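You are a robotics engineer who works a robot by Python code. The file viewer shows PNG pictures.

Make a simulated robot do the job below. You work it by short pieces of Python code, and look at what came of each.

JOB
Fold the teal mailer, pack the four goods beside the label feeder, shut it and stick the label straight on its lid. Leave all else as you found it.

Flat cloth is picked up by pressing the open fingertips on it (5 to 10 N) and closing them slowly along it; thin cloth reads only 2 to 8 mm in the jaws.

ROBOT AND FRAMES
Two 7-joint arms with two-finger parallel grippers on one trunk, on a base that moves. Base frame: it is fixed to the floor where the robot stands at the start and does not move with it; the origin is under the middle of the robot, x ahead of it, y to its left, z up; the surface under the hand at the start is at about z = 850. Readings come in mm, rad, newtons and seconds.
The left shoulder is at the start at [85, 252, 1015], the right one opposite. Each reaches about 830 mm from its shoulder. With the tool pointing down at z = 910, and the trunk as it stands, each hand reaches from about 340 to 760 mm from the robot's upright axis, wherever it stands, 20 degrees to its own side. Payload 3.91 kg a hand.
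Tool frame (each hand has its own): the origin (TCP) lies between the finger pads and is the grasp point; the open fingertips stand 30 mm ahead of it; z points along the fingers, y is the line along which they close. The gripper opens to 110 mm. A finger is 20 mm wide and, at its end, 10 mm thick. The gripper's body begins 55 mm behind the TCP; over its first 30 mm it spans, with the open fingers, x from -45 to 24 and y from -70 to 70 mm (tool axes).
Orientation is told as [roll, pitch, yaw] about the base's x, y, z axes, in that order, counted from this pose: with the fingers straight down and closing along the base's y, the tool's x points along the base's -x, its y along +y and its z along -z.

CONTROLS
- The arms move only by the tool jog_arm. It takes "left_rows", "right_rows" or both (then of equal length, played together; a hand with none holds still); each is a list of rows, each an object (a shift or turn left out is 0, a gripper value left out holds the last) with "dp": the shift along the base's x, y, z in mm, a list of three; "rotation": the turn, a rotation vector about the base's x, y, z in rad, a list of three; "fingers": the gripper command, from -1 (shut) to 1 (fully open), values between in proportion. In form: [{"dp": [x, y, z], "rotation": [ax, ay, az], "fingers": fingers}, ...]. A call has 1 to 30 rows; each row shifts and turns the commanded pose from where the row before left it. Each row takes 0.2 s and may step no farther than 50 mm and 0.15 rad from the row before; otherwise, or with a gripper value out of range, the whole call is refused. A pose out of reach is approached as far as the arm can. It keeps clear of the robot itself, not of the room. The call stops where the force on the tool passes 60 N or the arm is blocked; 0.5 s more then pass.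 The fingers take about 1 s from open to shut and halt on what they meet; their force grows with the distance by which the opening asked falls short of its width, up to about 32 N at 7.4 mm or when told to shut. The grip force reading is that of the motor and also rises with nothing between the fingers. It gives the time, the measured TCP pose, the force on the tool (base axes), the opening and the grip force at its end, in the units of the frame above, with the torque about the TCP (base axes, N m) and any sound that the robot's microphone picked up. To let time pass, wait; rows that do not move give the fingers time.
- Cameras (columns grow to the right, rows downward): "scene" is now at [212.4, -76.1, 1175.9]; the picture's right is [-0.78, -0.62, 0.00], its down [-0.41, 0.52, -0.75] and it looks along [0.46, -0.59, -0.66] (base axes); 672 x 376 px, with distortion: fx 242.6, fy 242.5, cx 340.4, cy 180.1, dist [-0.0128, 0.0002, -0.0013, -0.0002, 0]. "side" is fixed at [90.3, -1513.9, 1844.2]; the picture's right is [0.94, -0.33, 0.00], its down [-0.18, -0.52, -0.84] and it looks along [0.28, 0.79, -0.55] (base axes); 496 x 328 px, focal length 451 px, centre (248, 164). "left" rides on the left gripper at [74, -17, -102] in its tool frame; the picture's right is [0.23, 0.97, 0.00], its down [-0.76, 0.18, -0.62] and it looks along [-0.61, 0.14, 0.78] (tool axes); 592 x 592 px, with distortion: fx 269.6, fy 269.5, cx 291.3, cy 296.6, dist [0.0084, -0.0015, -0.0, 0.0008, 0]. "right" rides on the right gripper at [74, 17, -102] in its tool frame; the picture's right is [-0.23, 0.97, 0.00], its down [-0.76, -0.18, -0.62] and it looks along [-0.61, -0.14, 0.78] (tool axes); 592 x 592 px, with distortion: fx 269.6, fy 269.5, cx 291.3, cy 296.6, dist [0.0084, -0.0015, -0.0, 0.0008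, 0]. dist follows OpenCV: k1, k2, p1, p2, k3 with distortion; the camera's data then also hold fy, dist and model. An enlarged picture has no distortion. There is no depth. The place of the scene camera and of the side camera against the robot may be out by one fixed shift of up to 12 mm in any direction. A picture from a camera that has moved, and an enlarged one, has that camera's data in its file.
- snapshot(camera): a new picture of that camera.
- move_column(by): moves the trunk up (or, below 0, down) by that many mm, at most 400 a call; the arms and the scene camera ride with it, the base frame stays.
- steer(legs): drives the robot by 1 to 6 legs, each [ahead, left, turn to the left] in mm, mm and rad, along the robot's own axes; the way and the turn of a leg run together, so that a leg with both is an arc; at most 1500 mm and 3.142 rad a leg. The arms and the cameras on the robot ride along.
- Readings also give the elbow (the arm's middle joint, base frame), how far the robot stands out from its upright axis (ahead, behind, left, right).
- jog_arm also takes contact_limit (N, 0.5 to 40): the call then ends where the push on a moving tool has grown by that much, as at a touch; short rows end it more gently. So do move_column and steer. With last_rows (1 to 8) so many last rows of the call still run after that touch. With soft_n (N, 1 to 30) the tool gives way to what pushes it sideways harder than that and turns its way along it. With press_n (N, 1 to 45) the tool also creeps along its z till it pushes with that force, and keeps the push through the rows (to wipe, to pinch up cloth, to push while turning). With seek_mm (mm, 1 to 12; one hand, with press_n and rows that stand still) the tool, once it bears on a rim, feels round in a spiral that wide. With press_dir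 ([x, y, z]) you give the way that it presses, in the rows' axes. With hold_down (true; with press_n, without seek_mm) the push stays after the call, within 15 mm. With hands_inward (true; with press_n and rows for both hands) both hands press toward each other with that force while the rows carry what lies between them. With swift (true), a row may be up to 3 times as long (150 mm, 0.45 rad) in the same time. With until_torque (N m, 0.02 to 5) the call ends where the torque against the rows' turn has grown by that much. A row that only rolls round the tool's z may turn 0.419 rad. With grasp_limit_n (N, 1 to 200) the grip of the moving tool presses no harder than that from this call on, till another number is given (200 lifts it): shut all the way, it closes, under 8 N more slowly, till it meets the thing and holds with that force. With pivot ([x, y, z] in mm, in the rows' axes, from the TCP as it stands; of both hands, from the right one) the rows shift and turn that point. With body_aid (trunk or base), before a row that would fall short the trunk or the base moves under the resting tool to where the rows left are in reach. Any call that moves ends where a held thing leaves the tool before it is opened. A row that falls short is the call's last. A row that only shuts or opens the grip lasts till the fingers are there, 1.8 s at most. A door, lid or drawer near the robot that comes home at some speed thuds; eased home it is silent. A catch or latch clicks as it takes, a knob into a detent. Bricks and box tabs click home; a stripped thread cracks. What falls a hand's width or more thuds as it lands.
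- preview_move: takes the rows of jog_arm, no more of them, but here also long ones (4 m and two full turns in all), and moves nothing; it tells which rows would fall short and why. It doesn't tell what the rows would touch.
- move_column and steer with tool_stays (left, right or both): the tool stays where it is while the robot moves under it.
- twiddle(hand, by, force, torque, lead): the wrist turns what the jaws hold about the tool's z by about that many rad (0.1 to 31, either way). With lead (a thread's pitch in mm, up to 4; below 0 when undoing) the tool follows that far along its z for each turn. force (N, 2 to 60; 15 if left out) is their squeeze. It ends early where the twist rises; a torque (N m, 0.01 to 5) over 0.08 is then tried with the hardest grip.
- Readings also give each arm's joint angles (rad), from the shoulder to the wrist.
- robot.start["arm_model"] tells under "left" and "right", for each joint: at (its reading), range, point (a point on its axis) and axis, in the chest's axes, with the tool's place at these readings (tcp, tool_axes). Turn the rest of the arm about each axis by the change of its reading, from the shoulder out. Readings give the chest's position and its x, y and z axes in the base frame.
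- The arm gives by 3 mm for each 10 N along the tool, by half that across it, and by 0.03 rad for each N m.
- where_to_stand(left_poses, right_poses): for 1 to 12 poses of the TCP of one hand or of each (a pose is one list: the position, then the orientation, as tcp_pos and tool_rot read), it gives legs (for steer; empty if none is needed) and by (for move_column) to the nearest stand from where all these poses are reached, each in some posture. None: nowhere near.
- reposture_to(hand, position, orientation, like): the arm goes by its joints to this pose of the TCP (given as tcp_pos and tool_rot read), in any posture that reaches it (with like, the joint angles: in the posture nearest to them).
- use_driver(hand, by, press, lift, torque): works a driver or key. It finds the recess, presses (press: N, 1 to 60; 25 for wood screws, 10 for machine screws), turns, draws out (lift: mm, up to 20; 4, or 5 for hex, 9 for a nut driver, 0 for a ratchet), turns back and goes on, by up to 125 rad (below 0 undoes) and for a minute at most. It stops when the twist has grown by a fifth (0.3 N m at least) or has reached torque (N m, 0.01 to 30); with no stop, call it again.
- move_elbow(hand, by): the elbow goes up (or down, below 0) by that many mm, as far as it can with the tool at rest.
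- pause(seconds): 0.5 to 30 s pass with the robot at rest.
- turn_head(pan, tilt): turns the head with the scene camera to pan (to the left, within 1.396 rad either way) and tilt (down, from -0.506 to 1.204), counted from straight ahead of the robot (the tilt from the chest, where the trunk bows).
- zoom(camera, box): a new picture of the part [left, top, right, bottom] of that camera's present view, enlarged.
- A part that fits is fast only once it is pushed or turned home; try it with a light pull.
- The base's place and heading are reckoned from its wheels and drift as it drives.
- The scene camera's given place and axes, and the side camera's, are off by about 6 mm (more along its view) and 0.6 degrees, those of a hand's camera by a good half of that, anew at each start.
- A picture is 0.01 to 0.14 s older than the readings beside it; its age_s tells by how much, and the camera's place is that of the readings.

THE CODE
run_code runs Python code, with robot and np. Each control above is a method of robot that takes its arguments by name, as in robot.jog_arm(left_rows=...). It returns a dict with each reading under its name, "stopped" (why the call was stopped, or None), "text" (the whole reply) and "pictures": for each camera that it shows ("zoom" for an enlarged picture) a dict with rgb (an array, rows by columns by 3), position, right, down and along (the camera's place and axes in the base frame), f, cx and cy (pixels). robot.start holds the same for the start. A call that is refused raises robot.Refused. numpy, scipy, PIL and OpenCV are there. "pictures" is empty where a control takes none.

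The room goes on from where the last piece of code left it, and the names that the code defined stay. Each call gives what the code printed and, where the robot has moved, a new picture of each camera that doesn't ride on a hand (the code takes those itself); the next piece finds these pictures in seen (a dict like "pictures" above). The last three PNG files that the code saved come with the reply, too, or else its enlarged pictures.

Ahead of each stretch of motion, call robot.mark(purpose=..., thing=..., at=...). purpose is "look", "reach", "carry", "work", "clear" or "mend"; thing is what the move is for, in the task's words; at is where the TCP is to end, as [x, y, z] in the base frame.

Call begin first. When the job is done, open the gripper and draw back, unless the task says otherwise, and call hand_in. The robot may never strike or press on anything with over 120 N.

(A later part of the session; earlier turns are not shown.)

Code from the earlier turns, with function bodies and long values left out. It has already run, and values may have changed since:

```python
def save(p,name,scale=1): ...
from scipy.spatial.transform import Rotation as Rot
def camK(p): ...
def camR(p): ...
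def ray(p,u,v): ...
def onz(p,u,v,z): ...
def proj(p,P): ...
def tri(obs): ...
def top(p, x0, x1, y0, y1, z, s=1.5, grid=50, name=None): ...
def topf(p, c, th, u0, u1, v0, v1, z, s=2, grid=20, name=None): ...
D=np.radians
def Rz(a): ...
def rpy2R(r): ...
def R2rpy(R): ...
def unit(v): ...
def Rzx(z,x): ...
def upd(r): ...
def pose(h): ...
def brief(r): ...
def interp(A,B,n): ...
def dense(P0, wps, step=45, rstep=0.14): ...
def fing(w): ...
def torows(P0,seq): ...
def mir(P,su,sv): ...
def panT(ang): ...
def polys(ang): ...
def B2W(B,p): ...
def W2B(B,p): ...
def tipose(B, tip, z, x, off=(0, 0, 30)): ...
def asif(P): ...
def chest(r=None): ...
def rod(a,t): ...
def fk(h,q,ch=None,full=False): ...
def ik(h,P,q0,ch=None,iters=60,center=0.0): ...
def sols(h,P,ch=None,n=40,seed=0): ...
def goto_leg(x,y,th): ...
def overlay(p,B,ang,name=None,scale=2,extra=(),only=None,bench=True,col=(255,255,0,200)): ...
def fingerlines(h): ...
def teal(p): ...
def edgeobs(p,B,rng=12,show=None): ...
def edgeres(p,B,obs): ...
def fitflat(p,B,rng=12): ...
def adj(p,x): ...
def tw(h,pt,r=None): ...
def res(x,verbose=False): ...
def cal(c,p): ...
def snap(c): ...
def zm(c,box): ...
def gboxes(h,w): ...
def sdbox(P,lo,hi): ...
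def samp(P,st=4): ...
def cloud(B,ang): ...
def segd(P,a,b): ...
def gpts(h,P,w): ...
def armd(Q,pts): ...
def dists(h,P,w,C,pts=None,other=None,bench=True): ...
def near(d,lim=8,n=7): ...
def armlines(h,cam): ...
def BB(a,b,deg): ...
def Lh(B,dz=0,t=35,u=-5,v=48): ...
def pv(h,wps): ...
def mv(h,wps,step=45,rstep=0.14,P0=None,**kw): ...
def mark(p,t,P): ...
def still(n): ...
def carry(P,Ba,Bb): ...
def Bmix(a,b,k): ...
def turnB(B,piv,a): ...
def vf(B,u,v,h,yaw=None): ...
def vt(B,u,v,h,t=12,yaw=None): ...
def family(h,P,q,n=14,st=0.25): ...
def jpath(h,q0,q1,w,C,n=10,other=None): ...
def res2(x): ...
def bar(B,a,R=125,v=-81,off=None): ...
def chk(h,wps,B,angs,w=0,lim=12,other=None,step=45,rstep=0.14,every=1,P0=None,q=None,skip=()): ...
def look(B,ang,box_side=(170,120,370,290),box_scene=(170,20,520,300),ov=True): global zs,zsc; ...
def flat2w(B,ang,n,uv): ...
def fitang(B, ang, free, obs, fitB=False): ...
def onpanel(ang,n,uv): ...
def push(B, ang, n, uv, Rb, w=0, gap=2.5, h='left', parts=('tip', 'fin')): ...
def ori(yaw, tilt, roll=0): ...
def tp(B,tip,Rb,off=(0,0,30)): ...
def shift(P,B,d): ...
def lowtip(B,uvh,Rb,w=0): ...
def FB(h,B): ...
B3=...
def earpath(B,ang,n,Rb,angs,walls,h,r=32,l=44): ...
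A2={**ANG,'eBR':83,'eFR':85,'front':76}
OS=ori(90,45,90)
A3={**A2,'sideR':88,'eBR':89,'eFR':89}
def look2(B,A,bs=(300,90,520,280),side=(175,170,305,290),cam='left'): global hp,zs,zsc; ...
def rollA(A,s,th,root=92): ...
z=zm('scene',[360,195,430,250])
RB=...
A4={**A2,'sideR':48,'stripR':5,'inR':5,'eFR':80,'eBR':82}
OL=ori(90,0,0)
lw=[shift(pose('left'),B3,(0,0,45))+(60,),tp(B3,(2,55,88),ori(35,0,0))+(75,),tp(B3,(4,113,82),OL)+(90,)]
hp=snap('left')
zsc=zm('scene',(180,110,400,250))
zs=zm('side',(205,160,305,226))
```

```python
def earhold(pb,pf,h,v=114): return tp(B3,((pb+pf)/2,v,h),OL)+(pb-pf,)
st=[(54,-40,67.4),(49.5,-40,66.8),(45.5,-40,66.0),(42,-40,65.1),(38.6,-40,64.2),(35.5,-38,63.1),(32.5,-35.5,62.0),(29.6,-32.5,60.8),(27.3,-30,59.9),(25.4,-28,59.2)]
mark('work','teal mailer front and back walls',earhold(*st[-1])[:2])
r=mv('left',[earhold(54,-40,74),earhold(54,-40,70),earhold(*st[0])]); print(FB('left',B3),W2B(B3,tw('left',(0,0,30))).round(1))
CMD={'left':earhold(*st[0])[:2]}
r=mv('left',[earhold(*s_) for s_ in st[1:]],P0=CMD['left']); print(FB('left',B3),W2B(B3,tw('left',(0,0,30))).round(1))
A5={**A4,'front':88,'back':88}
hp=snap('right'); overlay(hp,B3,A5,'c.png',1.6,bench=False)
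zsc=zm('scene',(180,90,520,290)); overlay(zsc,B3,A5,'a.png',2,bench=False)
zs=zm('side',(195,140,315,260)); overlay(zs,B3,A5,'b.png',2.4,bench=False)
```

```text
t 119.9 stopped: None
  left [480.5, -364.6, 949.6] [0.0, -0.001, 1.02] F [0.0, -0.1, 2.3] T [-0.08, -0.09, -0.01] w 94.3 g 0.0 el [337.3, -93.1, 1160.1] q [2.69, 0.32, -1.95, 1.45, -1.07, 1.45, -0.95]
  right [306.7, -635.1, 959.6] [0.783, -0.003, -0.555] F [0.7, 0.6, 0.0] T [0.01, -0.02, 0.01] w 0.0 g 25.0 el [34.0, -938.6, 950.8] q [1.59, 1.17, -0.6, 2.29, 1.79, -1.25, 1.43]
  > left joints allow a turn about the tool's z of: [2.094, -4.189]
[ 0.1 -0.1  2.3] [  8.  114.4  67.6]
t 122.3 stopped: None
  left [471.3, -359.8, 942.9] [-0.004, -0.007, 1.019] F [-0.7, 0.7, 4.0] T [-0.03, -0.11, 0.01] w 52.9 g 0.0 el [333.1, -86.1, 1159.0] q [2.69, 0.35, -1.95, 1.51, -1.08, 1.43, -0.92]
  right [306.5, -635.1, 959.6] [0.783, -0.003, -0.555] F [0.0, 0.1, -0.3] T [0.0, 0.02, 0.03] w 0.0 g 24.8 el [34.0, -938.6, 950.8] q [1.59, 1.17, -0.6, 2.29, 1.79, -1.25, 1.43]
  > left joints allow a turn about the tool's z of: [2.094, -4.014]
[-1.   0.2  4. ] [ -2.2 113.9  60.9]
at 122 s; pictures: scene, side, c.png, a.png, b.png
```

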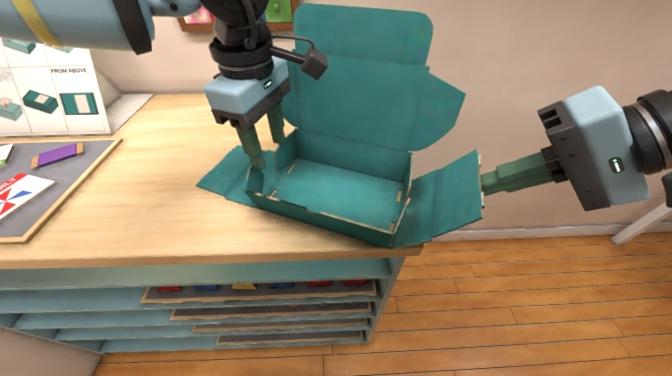

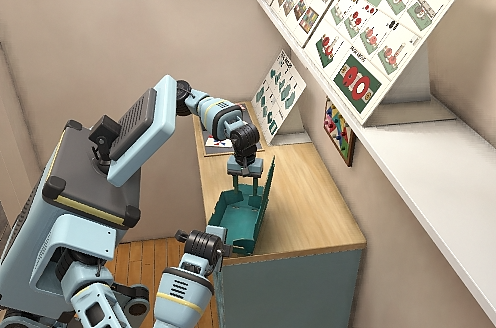

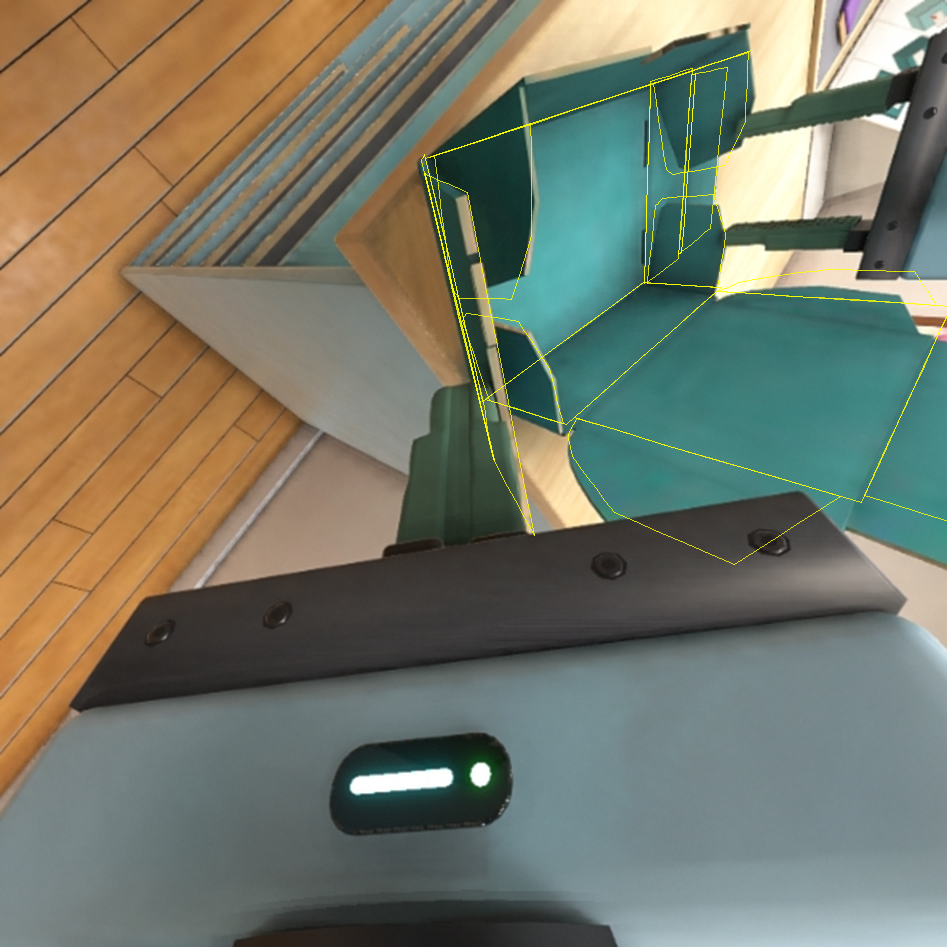

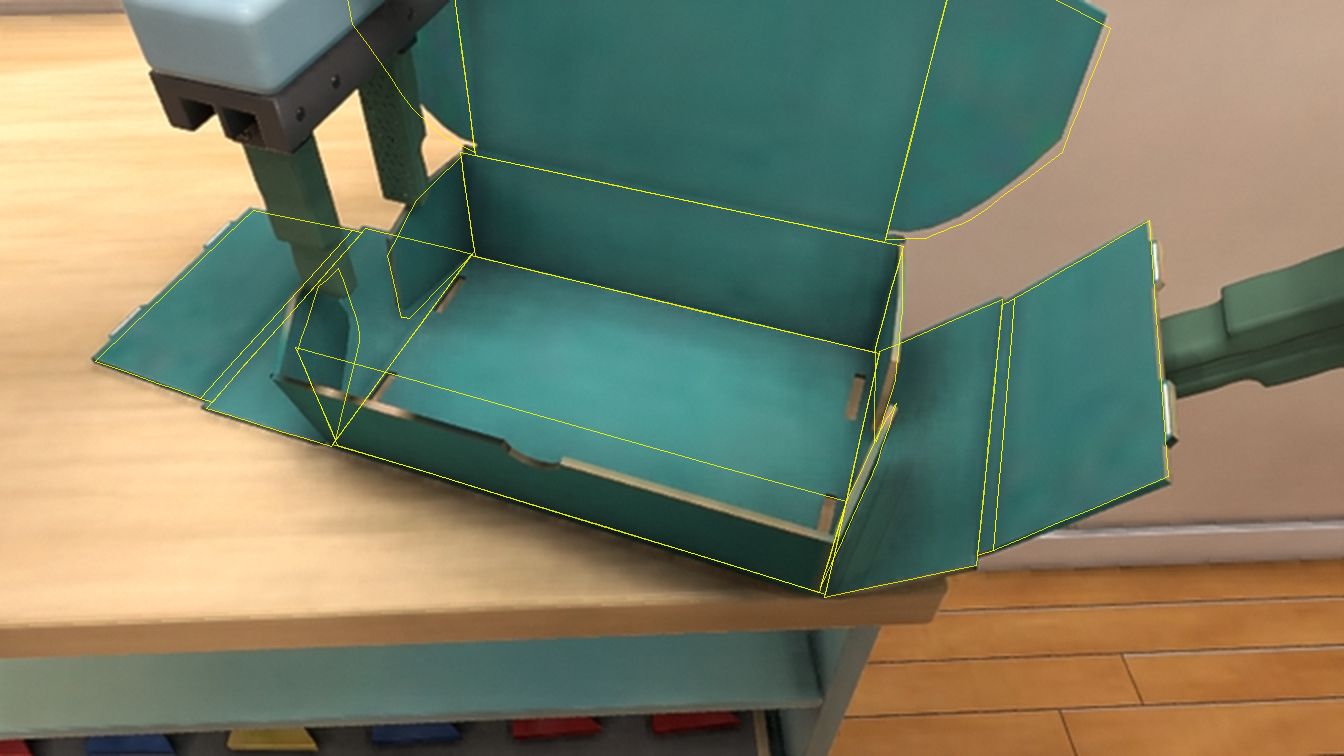

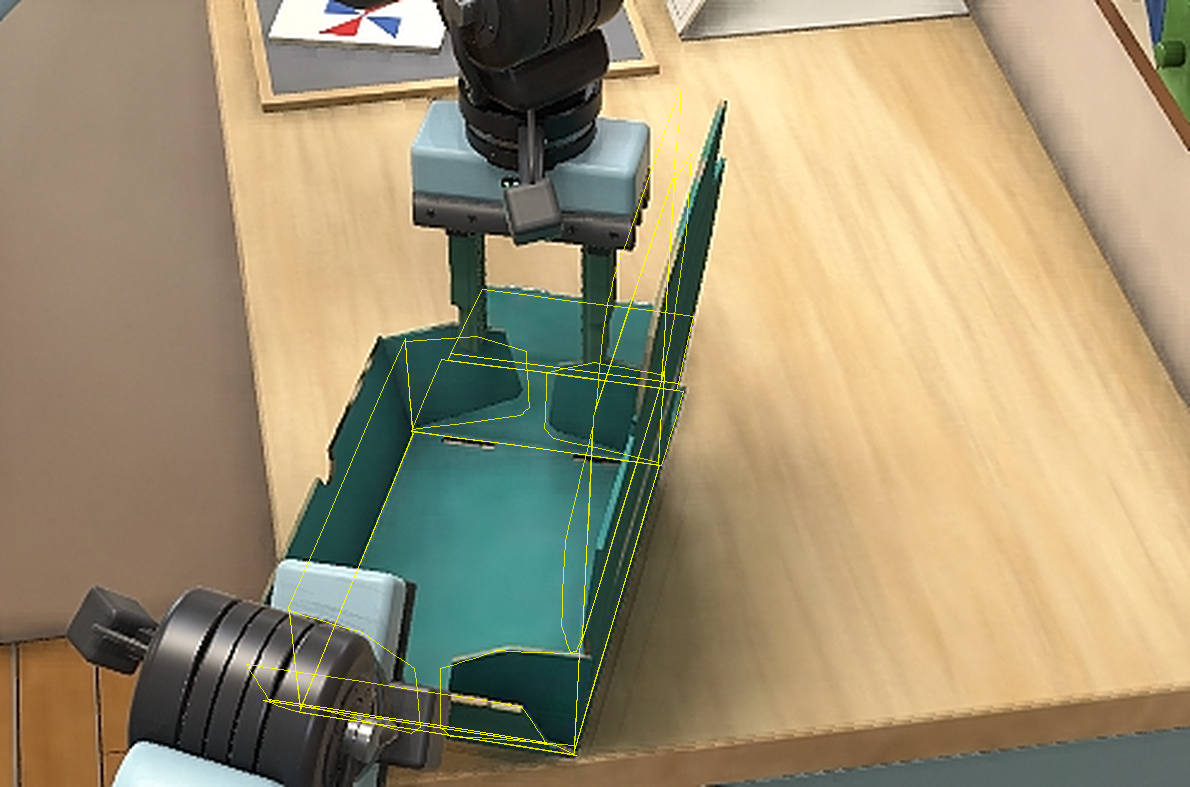

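```python
z=zm('left',[230,170,470,330]); overlay(z,B3,{**A5,'front':76,'back':83},'a.png',1.8,bench=False,only=['eFL','eBL','front'],extra=fingerlines('left')); zL=z
z=zm('scene',[235,130,305,210]); overlay(z,B3,{**A5,'front':76,'back':83},'b.png',2,bench=False,only=['eFL','eBL','front'],extra=fingerlines('left'))
z=zm('right',[390,10,530,200]); save(z,'c.png',1.6)
```

```text
at 122 s; pictures: a.png, b.png, c.png
```

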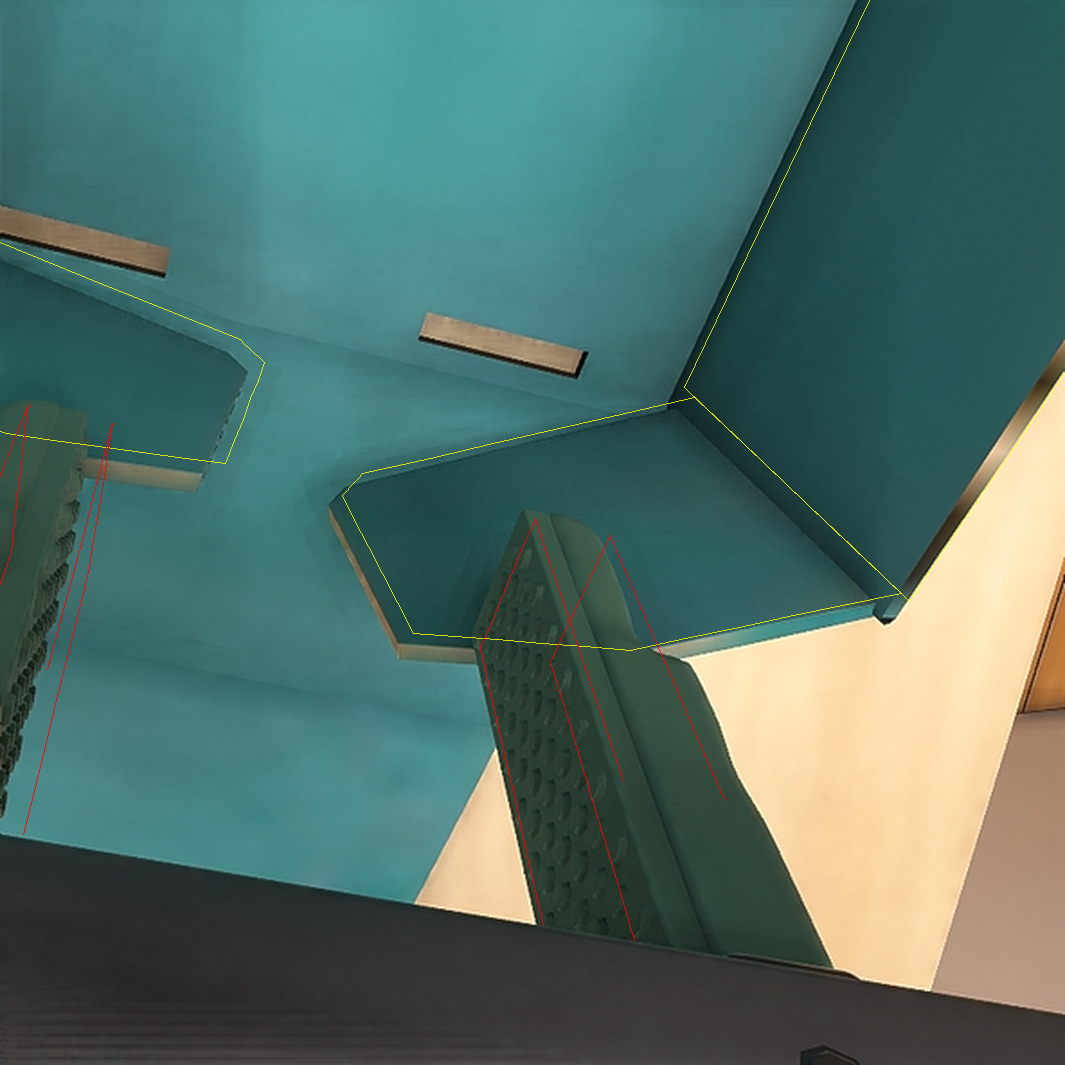

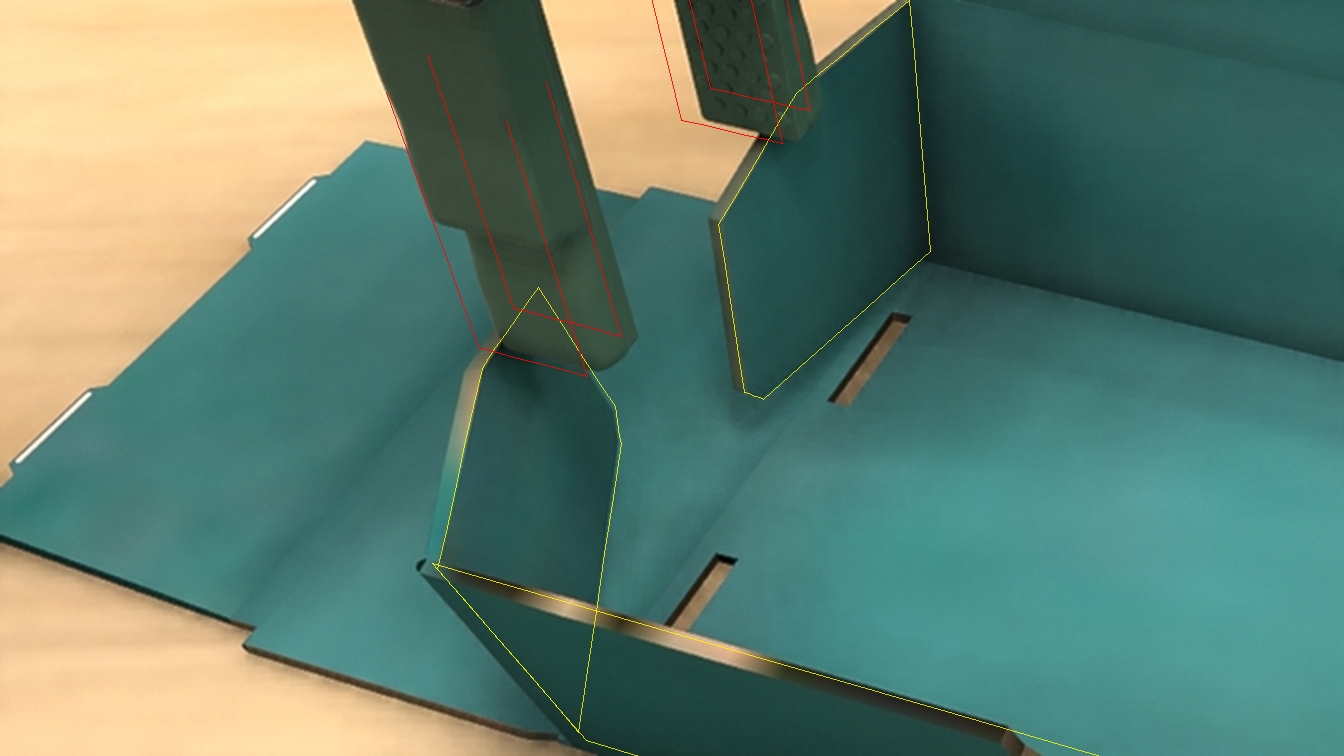

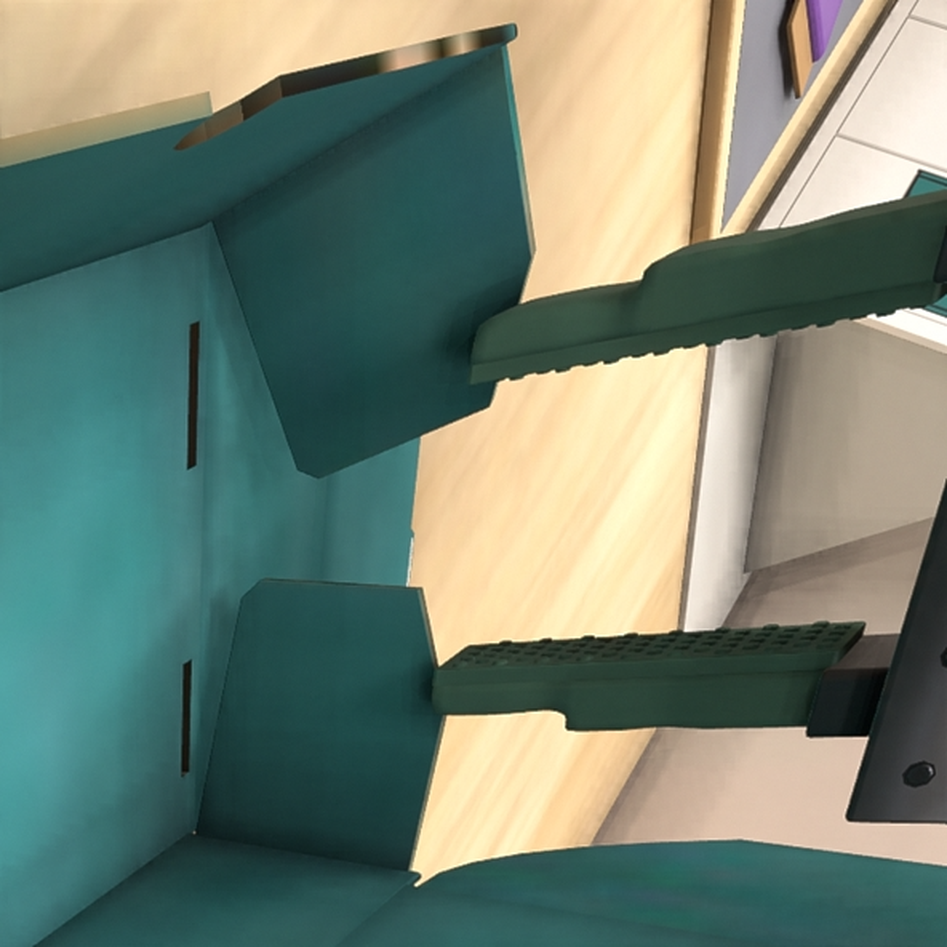

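```python
def earhold2(pb,pf,h,v,tl): 
    Rb=Rot.from_rotvec([0,-D(tl),0]).as_matrix()@OL
    return tp(B3,((pb+pf)/2,v,h),Rb)+(pb-pf,)
t_=earhold2(20,-17,56,117,4.5); print([W2B(B3,t_[0]+t_[1]@[0,s*23,30]).round(1) for s in(1,-1)])
seq=[earhold2(25.4,-28,59.2,117,0),earhold2(25.4,-28,58.4,117,1.5),earhold2(24.2,-25.5,57.6,117,2.3),earhold2(23,-23,56.9,117,3),earhold2(21.6,-20.3,56.2,117,3.8),earhold2(20.2,-17.5,55.6,117,4.5)]
r=mv('left',seq,P0=earhold(*st[-1])[:2]); CMD['left']=seq[-1][:2]; print(FB('left',B3),W2B(B3,tw('left',(0,0,30))).round(1))
A5={**A4,'front':87,'back':88}
z=zm('right',[390,10,530,200]); overlay(z,B3,A5,'c.png',1.6,bench=False)
zsc=zm('scene',(180,90,520,290)); overlay(zsc,B3,A5,'a.png',2,bench=False)
zs=zm('side',(195,140,315,260)); overlay(zs,B3,A5,'b.png',2.4,bench=False)
```

```text
[array([-21.4, 117. ,  54.2]), array([ 24.4, 117. ,  57.8])]
t 123.9 stopped: None
  left [474.7, -357.7, 938.2] [-0.077, -0.004, 1.019] F [-2.1, 0.7, 3.0] T [0.01, -0.05, 0.0] w 37.9 g 0.0 el [337.9, -71.9, 1161.1] q [2.7, 0.39, -1.96, 1.57, -1.14, 1.36, -0.89]
  right [306.5, -635.1, 959.6] [0.783, -0.003, -0.555] F [0.3, 1.2, -0.1] T [0.03, 0.01, -0.03] w 0.0 g 25.0 el [34.0, -938.6, 950.8] q [1.59, 1.17, -0.6, 2.29, 1.79, -1.25, 1.43]
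  > left joints allow a turn about the tool's z of: [2.094, -4.014]
[-2.2 -0.5  3. ] [  1.7 117.3  56.3]
at 124 s; pictures: scene, side, c.png, a.png, b.png
```

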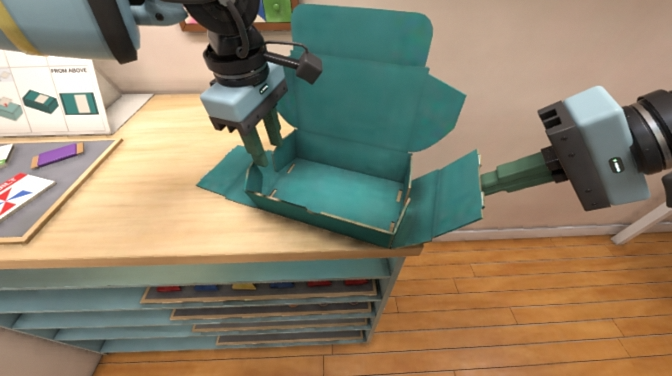

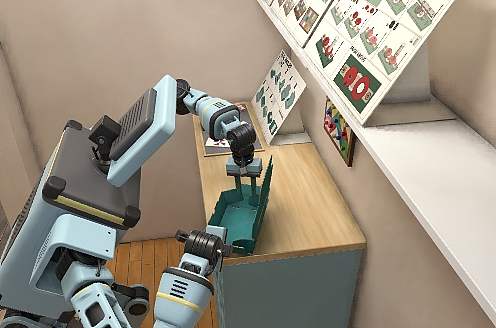

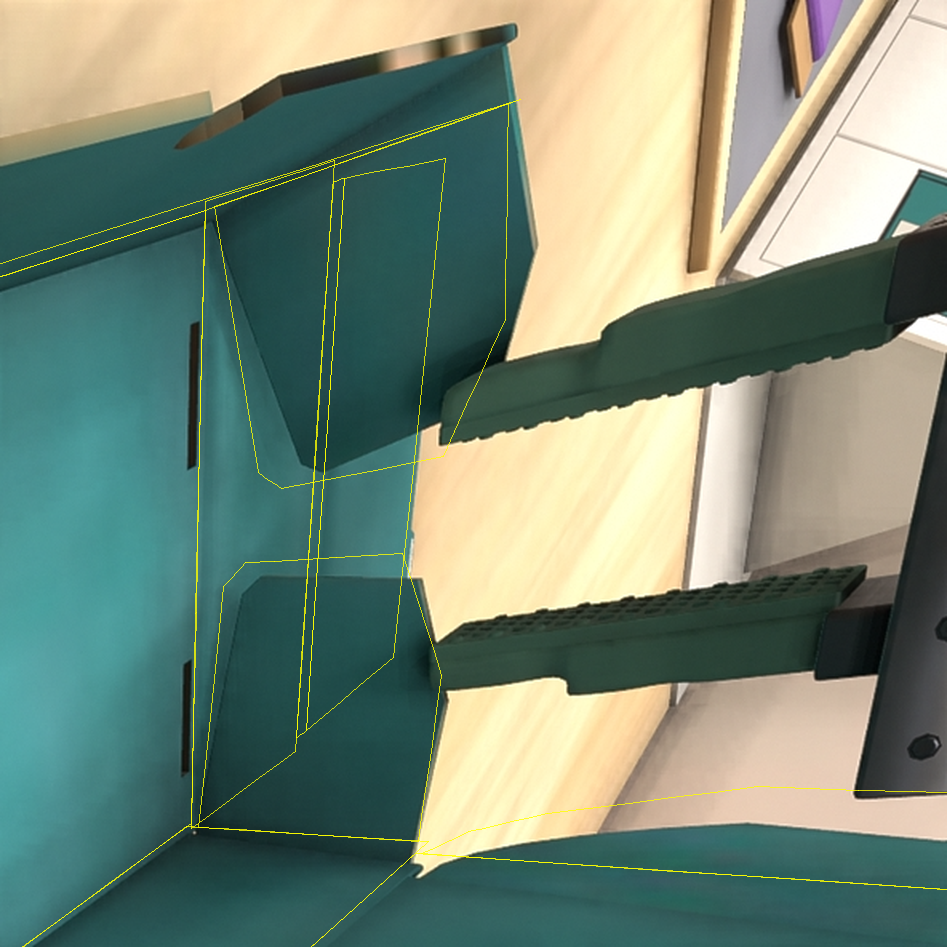

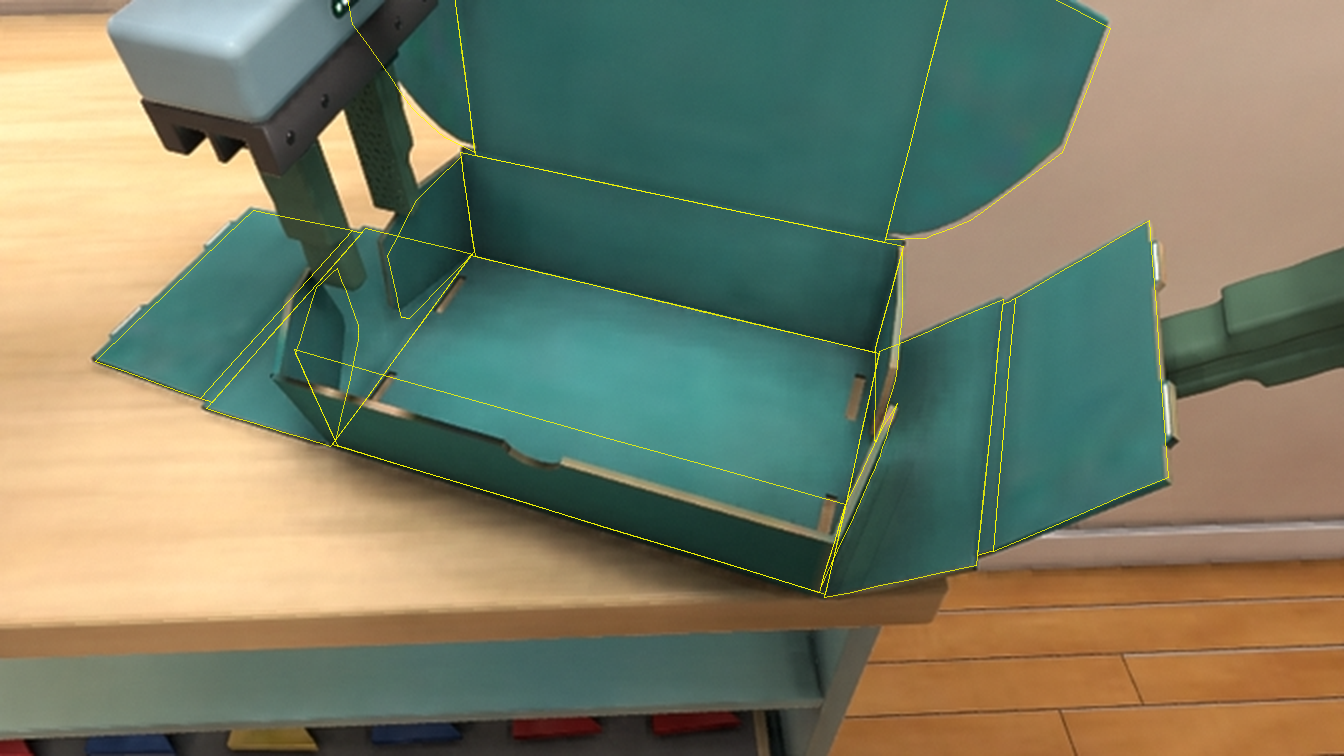

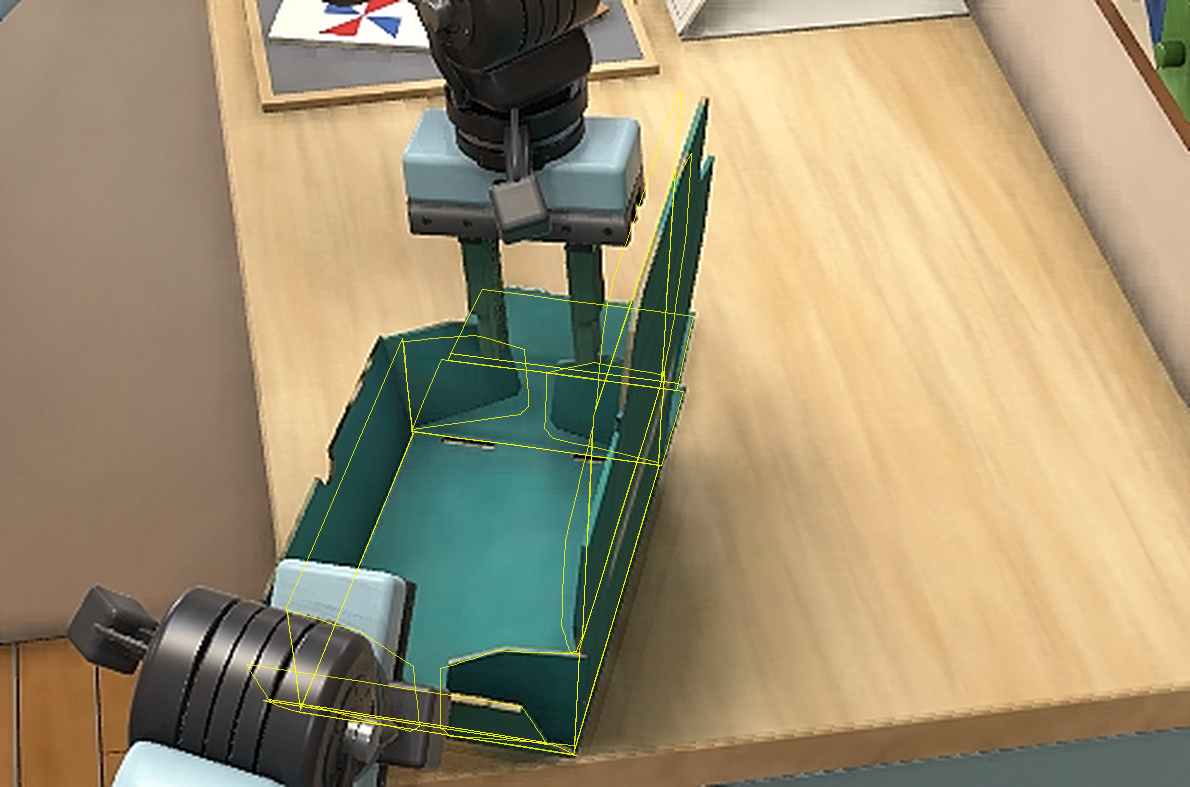

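```python
def mid(B): return (B[0],B[1],B[2]-1.25,B[3])
def push2(B,ang,n,uv,Rb,w,side=1,gap=1.3,h='right'):
    p,nrm=onpanel(ang,n,uv); cs=np.array([[x,side*y,30] for x in(-10,10) for y in(w/2,w/2+8)])@Rb.T
    k=cs@nrm; wt=np.exp((k-k.max())/1.0); c=(cs*wt[:,None]).sum(0)/wt.sum(); c=c+nrm*(k.max()-c@nrm)
    return B2W(mid(B),p-gap*nrm-c),Rz(B[3])@Rb,w
A5={**A4,'front':76,'back':85.5,'eFR':88,'eBR':88,'eFL':60,'eBL':80}
def rollstep(B,A,s,root,th,tilt,w,rho=47,u=0,back=None):
    sg=1 if s=='L' else -1; Rb=ori(-90*sg,tilt,-90*sg); an=rollA(A,s,th,root); h='left' if s=='L' else 'right'
    if w is None:
        for w in np.arange(4,110,0.25):
            P=push2(B,an,'in'+s,(u,sg*(175.5+rho)),Rb,w,-sg,h=h)
            if sg*W2B(B,P[0]+P[1]@[0,sg*w/2,30])[1]>=back: break
    return push2(B,an,'in'+s,(u,sg*(175.5+rho)),Rb,w,-sg,h=h),an
plan=[(49,10,45,12,None),(54,11,44,26,None),(62,13,42,42,None),(72,15,40,56,None),(82,17,36,66,None),(90,22,32,66,None),(91,32,28,66,None),(91,44,24,66,None),(90,56,20,66,None),(89,68,15,66,None),(88,80,10,64,None),(88,92,6,None,112),(88,104,3,None,111),
      (88,116,0,None,110.3),(88,126,0,None,110),(88,135,0,None,110),(88,143,0,None,110),(88,150,0,None,110),(88.5,157,0,None,109.5),(89,164,0,None,109),(89,170,0,None,108.5)]
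RR=[rollstep(B3,A5,'R',a,b,c,d,rho=np.interp(b,[10,60],[50,47]),back=e) for a,b,c,d,e in plan]
for (P,an),pl in zip(RR,plan): print(pl[:2],round(P[2],1),W2B(B3,P[0]+P[1]@[0,P[2]/2,30]).round(1),W2B(B3,P[0]+P[1]@[0,-P[2]/2,30]).round(1))
print(pv('right',[x[0] for x in RR]))
_=chk('right',[x[0] for x in RR],mid(B3),[x[1] for x in RR],other=('left',pose('left'),38),lim=10,skip=('tip+/inR',))
```

```text
(49, 10) 12 [   0.  -183.7   88.1] [  -0.  -192.2   79.6]
(54, 11) 26 [   0.  -174.4   94.5] [  -0.  -193.1   76.4]
(62, 13) 42 [   0.  -158.1  102.9] [  -0.  -189.3   74.8]
(72, 15) 56 [  -0.  -136.7  109.5] [  -0.  -179.6   73.5]
(82, 17) 66 [   0.  -114.7  112.1] [   0.  -168.1   73.4]
(90, 22) 66 [  0.  -94.3 110.2] [   0.  -150.3   75.2]
(91, 32) 66 [ -0.  -84.6 105.9] [   0.  -142.9   74.9]
(91, 44) 66 [  0.  -76.5  99.6] [  -0.  -136.8   72.8]
(90, 56) 66 [  0.  -71.4  92.8] [   0.  -133.4   70.3]
(89, 68) 66 [ -0.  -66.9  85.5] [  -0.  -130.7   68.4]
(88, 80) 64 [  0.  -63.2  77.3] [  -0.  -126.2   66.2]
(88, 92) 53.0 [ -0.  -59.3  67.8] [  -0.  -112.    62.3]
(88, 104) 53.0 [  0.  -58.1  57.7] [  -0.  -111.    54.9]
(88, 116) 50.5 [ -0.  -59.9  47.7] [  -0.  -110.4   47.7]
(88, 126) 47.0 [  0.  -63.2  39.9] [   0.  -110.2   39.9]
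(88, 135) 42.8 [  0.  -67.4  33.5] [  -0.  -110.1   33.5]
(88, 143) 38.2 [ -0.  -71.9  28.5] [   0.  -110.1   28.5]
(88, 150) 33.8 [ -0.  -76.3  24.7] [  -0.  -110.1   24.7]
(88.5, 157) 28.5 [ -0.  -81.   21.2] [   0.  -109.5   21.2]
(89, 164) 23.0 [ -0.  -86.1  18.5] [   0.  -109.1   18.5]
(89, 170) 17.8 [ -0.  -90.8  16.9] [   0.  -108.5   16.9]
every row is in reach
1 [   0. -188.   85.] q [1.6, 1.2, -0.6, 2.3, 1.8, -1.2, 1.4]  
2 [  -0. -184.   87.] q [1.6, 1.2, -0.6, 2.3, 1.8, -1.3, 1.4]  
3 [   0. -174.   90.] q [1.7, 1.1, -0.6, 2.3, 1.7, -1.3, 1.5]  
4 [   0. -158.   93.] q [1.7, 1.0, -0.7, 2.3, 1.7, -1.4, 1.6]  
5 [   0. -141.   94.] q [1.8, 0.9, -0.8, 2.2, 1.7, -1.5, 1.6]  
6 [   0. -122.   94.] q [1.9, 0.8, -0.8, 2.2, 1.6, -1.6, 1.7]  
7 [  -0. -114.   92.] q [1.9, 0.7, -0.9, 2.1, 1.6, -1.6, 1.7]  
8 [   0. -107.   87.] q [2.0, 0.7, -0.9, 2.1, 1.6, -1.7, 1.7]  
9 [   0. -102.   83.] q [2.0, 0.6, -1.0, 2.0, 1.6, -1.7, 1.7]  
10 [  0. -99.  78.] q [2.0, 0.6, -1.0, 2.0, 1.6, -1.8, 1.8]  
11 [ -0. -95.  73.] q [2.1, 0.5, -1.0, 1.9, 1.6, -1.9, 1.8]  
12 [ -0. -86.  66.] q [2.1, 0.5, -1.1, 1.9, 1.6, -1.9, 1.8]  tip-/sideR:4 tip-/stripR:4 tip-/inR:8
13 [  0. -85.  58.] q [2.1, 0.5, -1.1, 1.9, 1.6, -1.9, 1.8]  tip-/sideR:3 tip-/stripR:3 tip-/eBR:7 tip-/eFR:8 tip-/inR:8
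14 [ -0. -85.  49.] q [2.1, 0.4, -1.2, 1.8, 1.6, -2.0, 1.8]  tip-/sideR:2 tip-/stripR:2 tip-/eBR:5 tip-/eFR:6 tip-/inR:7
15 [ -0. -87.  41.] q [2.1, 0.4, -1.2, 1.8, 1.6, -1.9, 1.8]  tip-/sideR:2 tip-/stripR:2 fin-/sideR:3 fin-/stripR:3 tip-/eBR:4 tip-/eFR:5
16 [ -0. -89.  35.] q [2.1, 0.5, -1.2, 1.9, 1.6, -1.9, 1.8]  fin-/stripR:2 fin-/sideR:2 tip-/sideR:2 tip-/stripR:4 tip-/eBR:4 tip-/eFR:4
17 [ -0. -91.  30.] q [2.1, 0.5, -1.2, 1.9, 1.6, -1.9, 1.8]  fin-/sideR:2 fin-/stripR:2 tip-/sideR:2 tip-/eFR:4 tip-/eBR:4 fin-/eBR:6
18 [ -0. -93.  26.] q [2.1, 0.5, -1.2, 1.9, 1.6, -1.9, 1.8]  fin-/sideR:2 fin-/stripR:2 tip-/sideR:2 tip-/eFR:4 tip-/eBR:4 fin-/eBR:4
19 [  0. -95.  22.] q [2.0, 0.5, -1.2, 1.9, 1.6, -1.9, 1.8]  fin-/stripR:2 fin-/sideR:2 tip-/sideR:2 tip-/eFR:4 tip-/eBR:4 fin-/eBR:4
20 [ -0. -98.  20.] q [2.0, 0.5, -1.2, 1.9, 1.6, -1.9, 1.8]  fin-/stripR:2 fin-/sideR:2 tip-/sideR:2 tip-/eFR:3 tip-/eBR:3 fin-/eBR:3
21 [   0. -100.   18.] q [2.0, 0.5, -1.2, 1.9, 1.6, -1.9, 1.8]  fin-/sideR:1 fin-/stripR:1 tip-/sideR:2 tip-/eFR:3 tip-/eBR:3 fin-/eBR:3
at 124 s; pictures: scene, side
```

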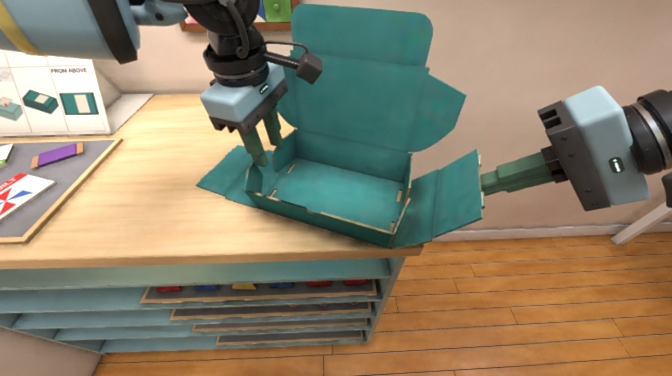

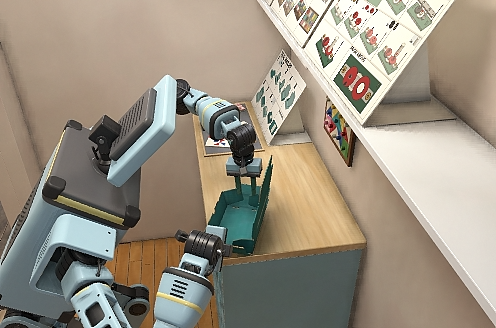

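```python
plan[5]=(88,22,32,66,None); plan[6]=(88.5,32,28,66,None); plan[7]=(88.5,44,24,66,None); plan[8]=(88,56,20,66,None); plan[9]=(88,68,15,66,None)
RR=[rollstep(B3,A5,'R',a,b,c,d,rho=np.interp(b,[10,60],[50,47]),back=e) for a,b,c,d,e in plan]
mark('work','teal mailer right side wall',RR[-1][0][:2])
r=mv('right',[x[0] for x in RR[:9]],step=14); print(FB('right',B3),FB('left',B3))
look2(B3,RR[8][1],bs=(180,90,520,290),side=(195,140,315,270),cam='right')
```

```text
t 126.7 stopped: None
  left [474.9, -357.7, 938.1] [-0.077, -0.004, 1.019] F [-0.6, 0.3, 2.1] T [-0.01, -0.06, 0.01] w 37.9 g 0.0 el [337.9, -71.9, 1161.1] q [2.7, 0.39, -1.96, 1.57, -1.14, 1.36, -0.89]
  right [350.4, -557.4, 963.6] [0.355, -0.001, -0.562] F [0.6, -0.5, 2.2] T [0.09, -0.08, -0.05] w 65.9 g 0.5 el [196.1, -847.9, 985.5] q [2.0, 0.66, -0.94, 2.05, 1.62, -1.75, 1.74]
  > right joints allow a turn about the tool's z of: [1.222, -4.712]
[ 0.8 -0.1  2.2] [-0.7 -0.1  2.1]
at 127 s; pictures: scene, side, a.png, b.png, c.png
```

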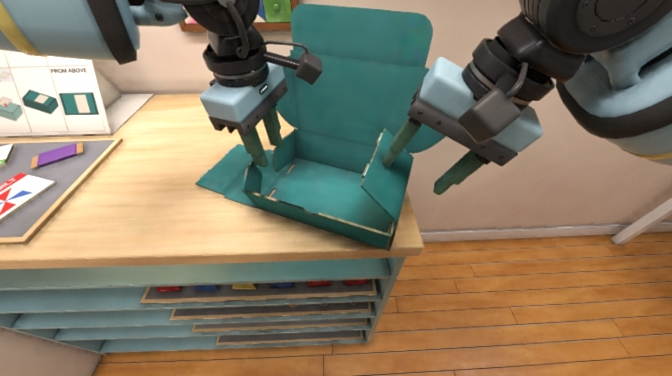

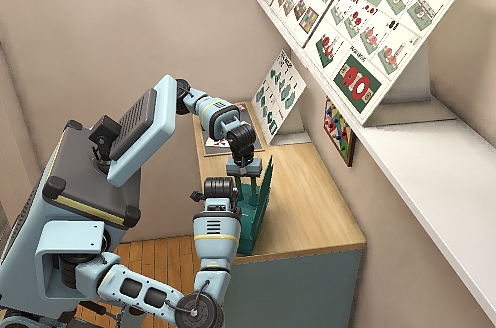

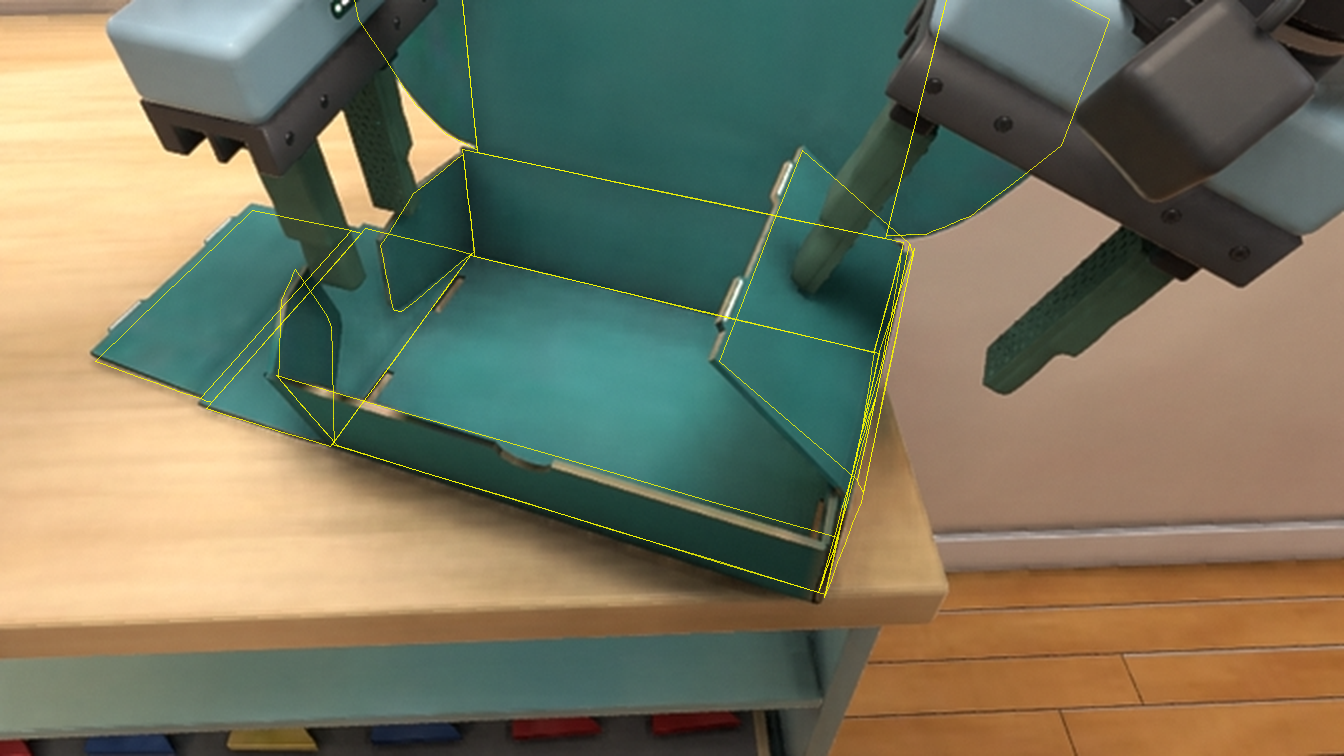

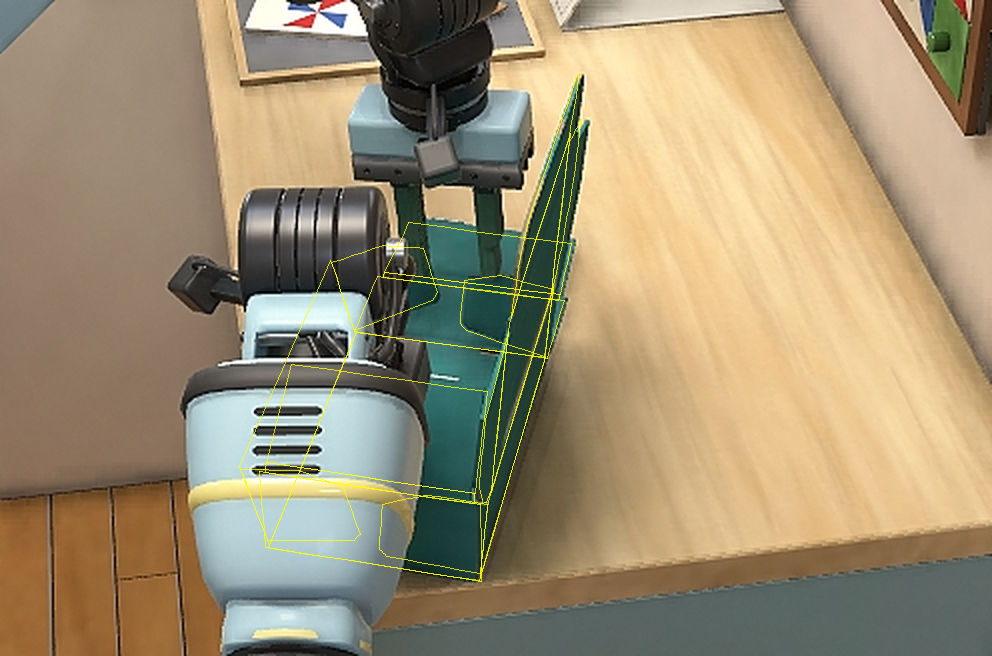

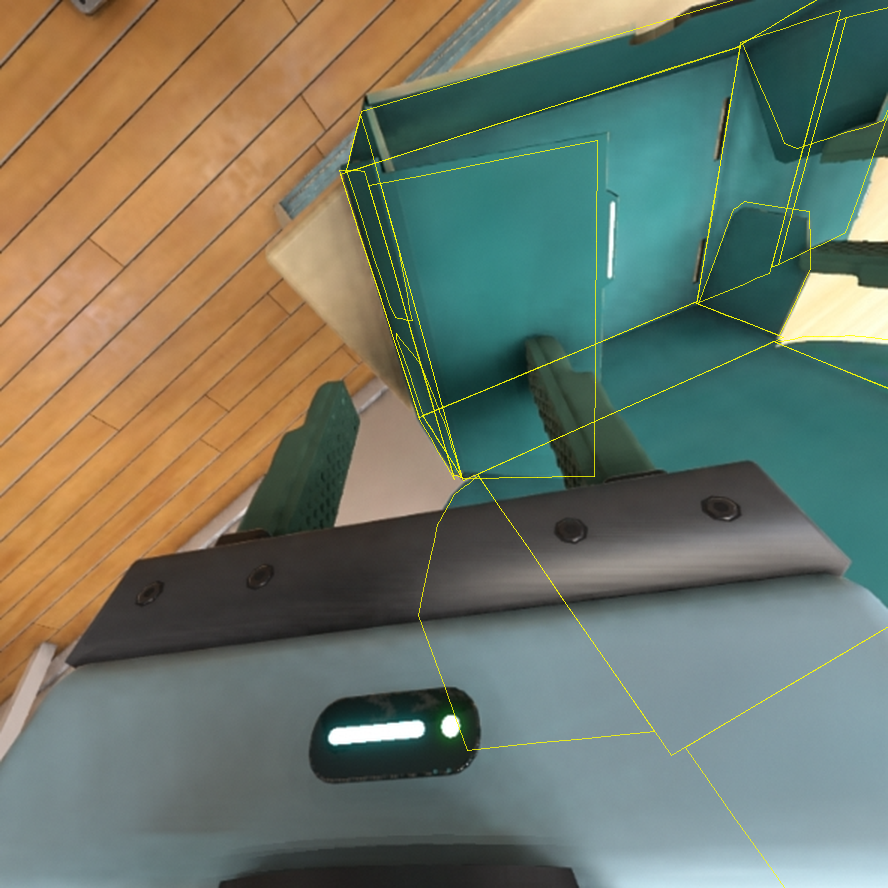

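```python
an,B4=fitang(B3,RR[8][1],['sideR','inR','front'],[(zsc,2,'inL',(60,236.2),(250,205)),(zsc,2,'inL',(-60,236.2),(92,353)),(zsc,2,'base',(65.3,106),(471,254)),(zsc,2,'base',(-65.3,-106),(817,600)),(zsc,2,'front',(-127.8,-103.6),(822,543)),(zsc,2,'front',(-127.8,103.6),(273,375)),(zsc,2,'inR',(-60,-236.2),(714,358)),(zsc,2,'inR',(60,-236.2),(800,147)),(zsc,2,'sideR',(-66.8,-169.4),(842,492)),(zs,2,'base',(65.3,-106),(482,581))],fitB=True)
print(W2B(B3,B4[:3]).round(1),np.degrees(B4[3]-B3[3]).round(2))
RR=[rollstep(B4,A5,'R',a,b,c,d,rho=np.interp(b,[10,60],[50,47]),back=e) for a,b,c,d,e in plan]
r=mv('right',[x[0] for x in RR[9:13]],step=8); print(FB('right',B4),FB('left',B4))
look2(B4,RR[12][1],bs=(180,90,520,290),side=(195,140,315,270),cam='right')
```

```text
{'back': 85.5, 'lid': 0, 'tuck': -2, 'front': 74.4, 'eFL': 60, 'eBL': 80, 'eBR': 88, 'eFR': 88, 'sideR': 89.3, 'stripR': 28.0, 'inR': 23.5} res 9.6
[0.1 2.4 0. ] -0.76
t 128.7 stopped: None
  left [474.8, -357.6, 938.1] [-0.077, -0.004, 1.019] F [0.1, 0.7, 2.9] T [-0.06, -0.08, 0.01] w 38.1 g 0.2 el [333.8, -71.5, 1161.0] q [2.7, 0.39, -1.96, 1.57, -1.14, 1.36, -0.89]
  right [367.8, -526.7, 939.3] [0.057, 0.002, -0.56] F [-0.2, -0.7, 4.5] T [0.06, -0.01, 0.03] w 53.2 g 0.0 el [228.3, -804.3, 1055.4] q [2.29, 0.51, -1.36, 1.85, 1.73, -1.75, 1.76]
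  > right joints allow a turn about the tool's z of: [1.222, -4.712]
[ 0.2 -0.7  4.5] [-0.3  0.6  2.9]
at 129 s; pictures: scene, side, a.png, b.png, c.png
```

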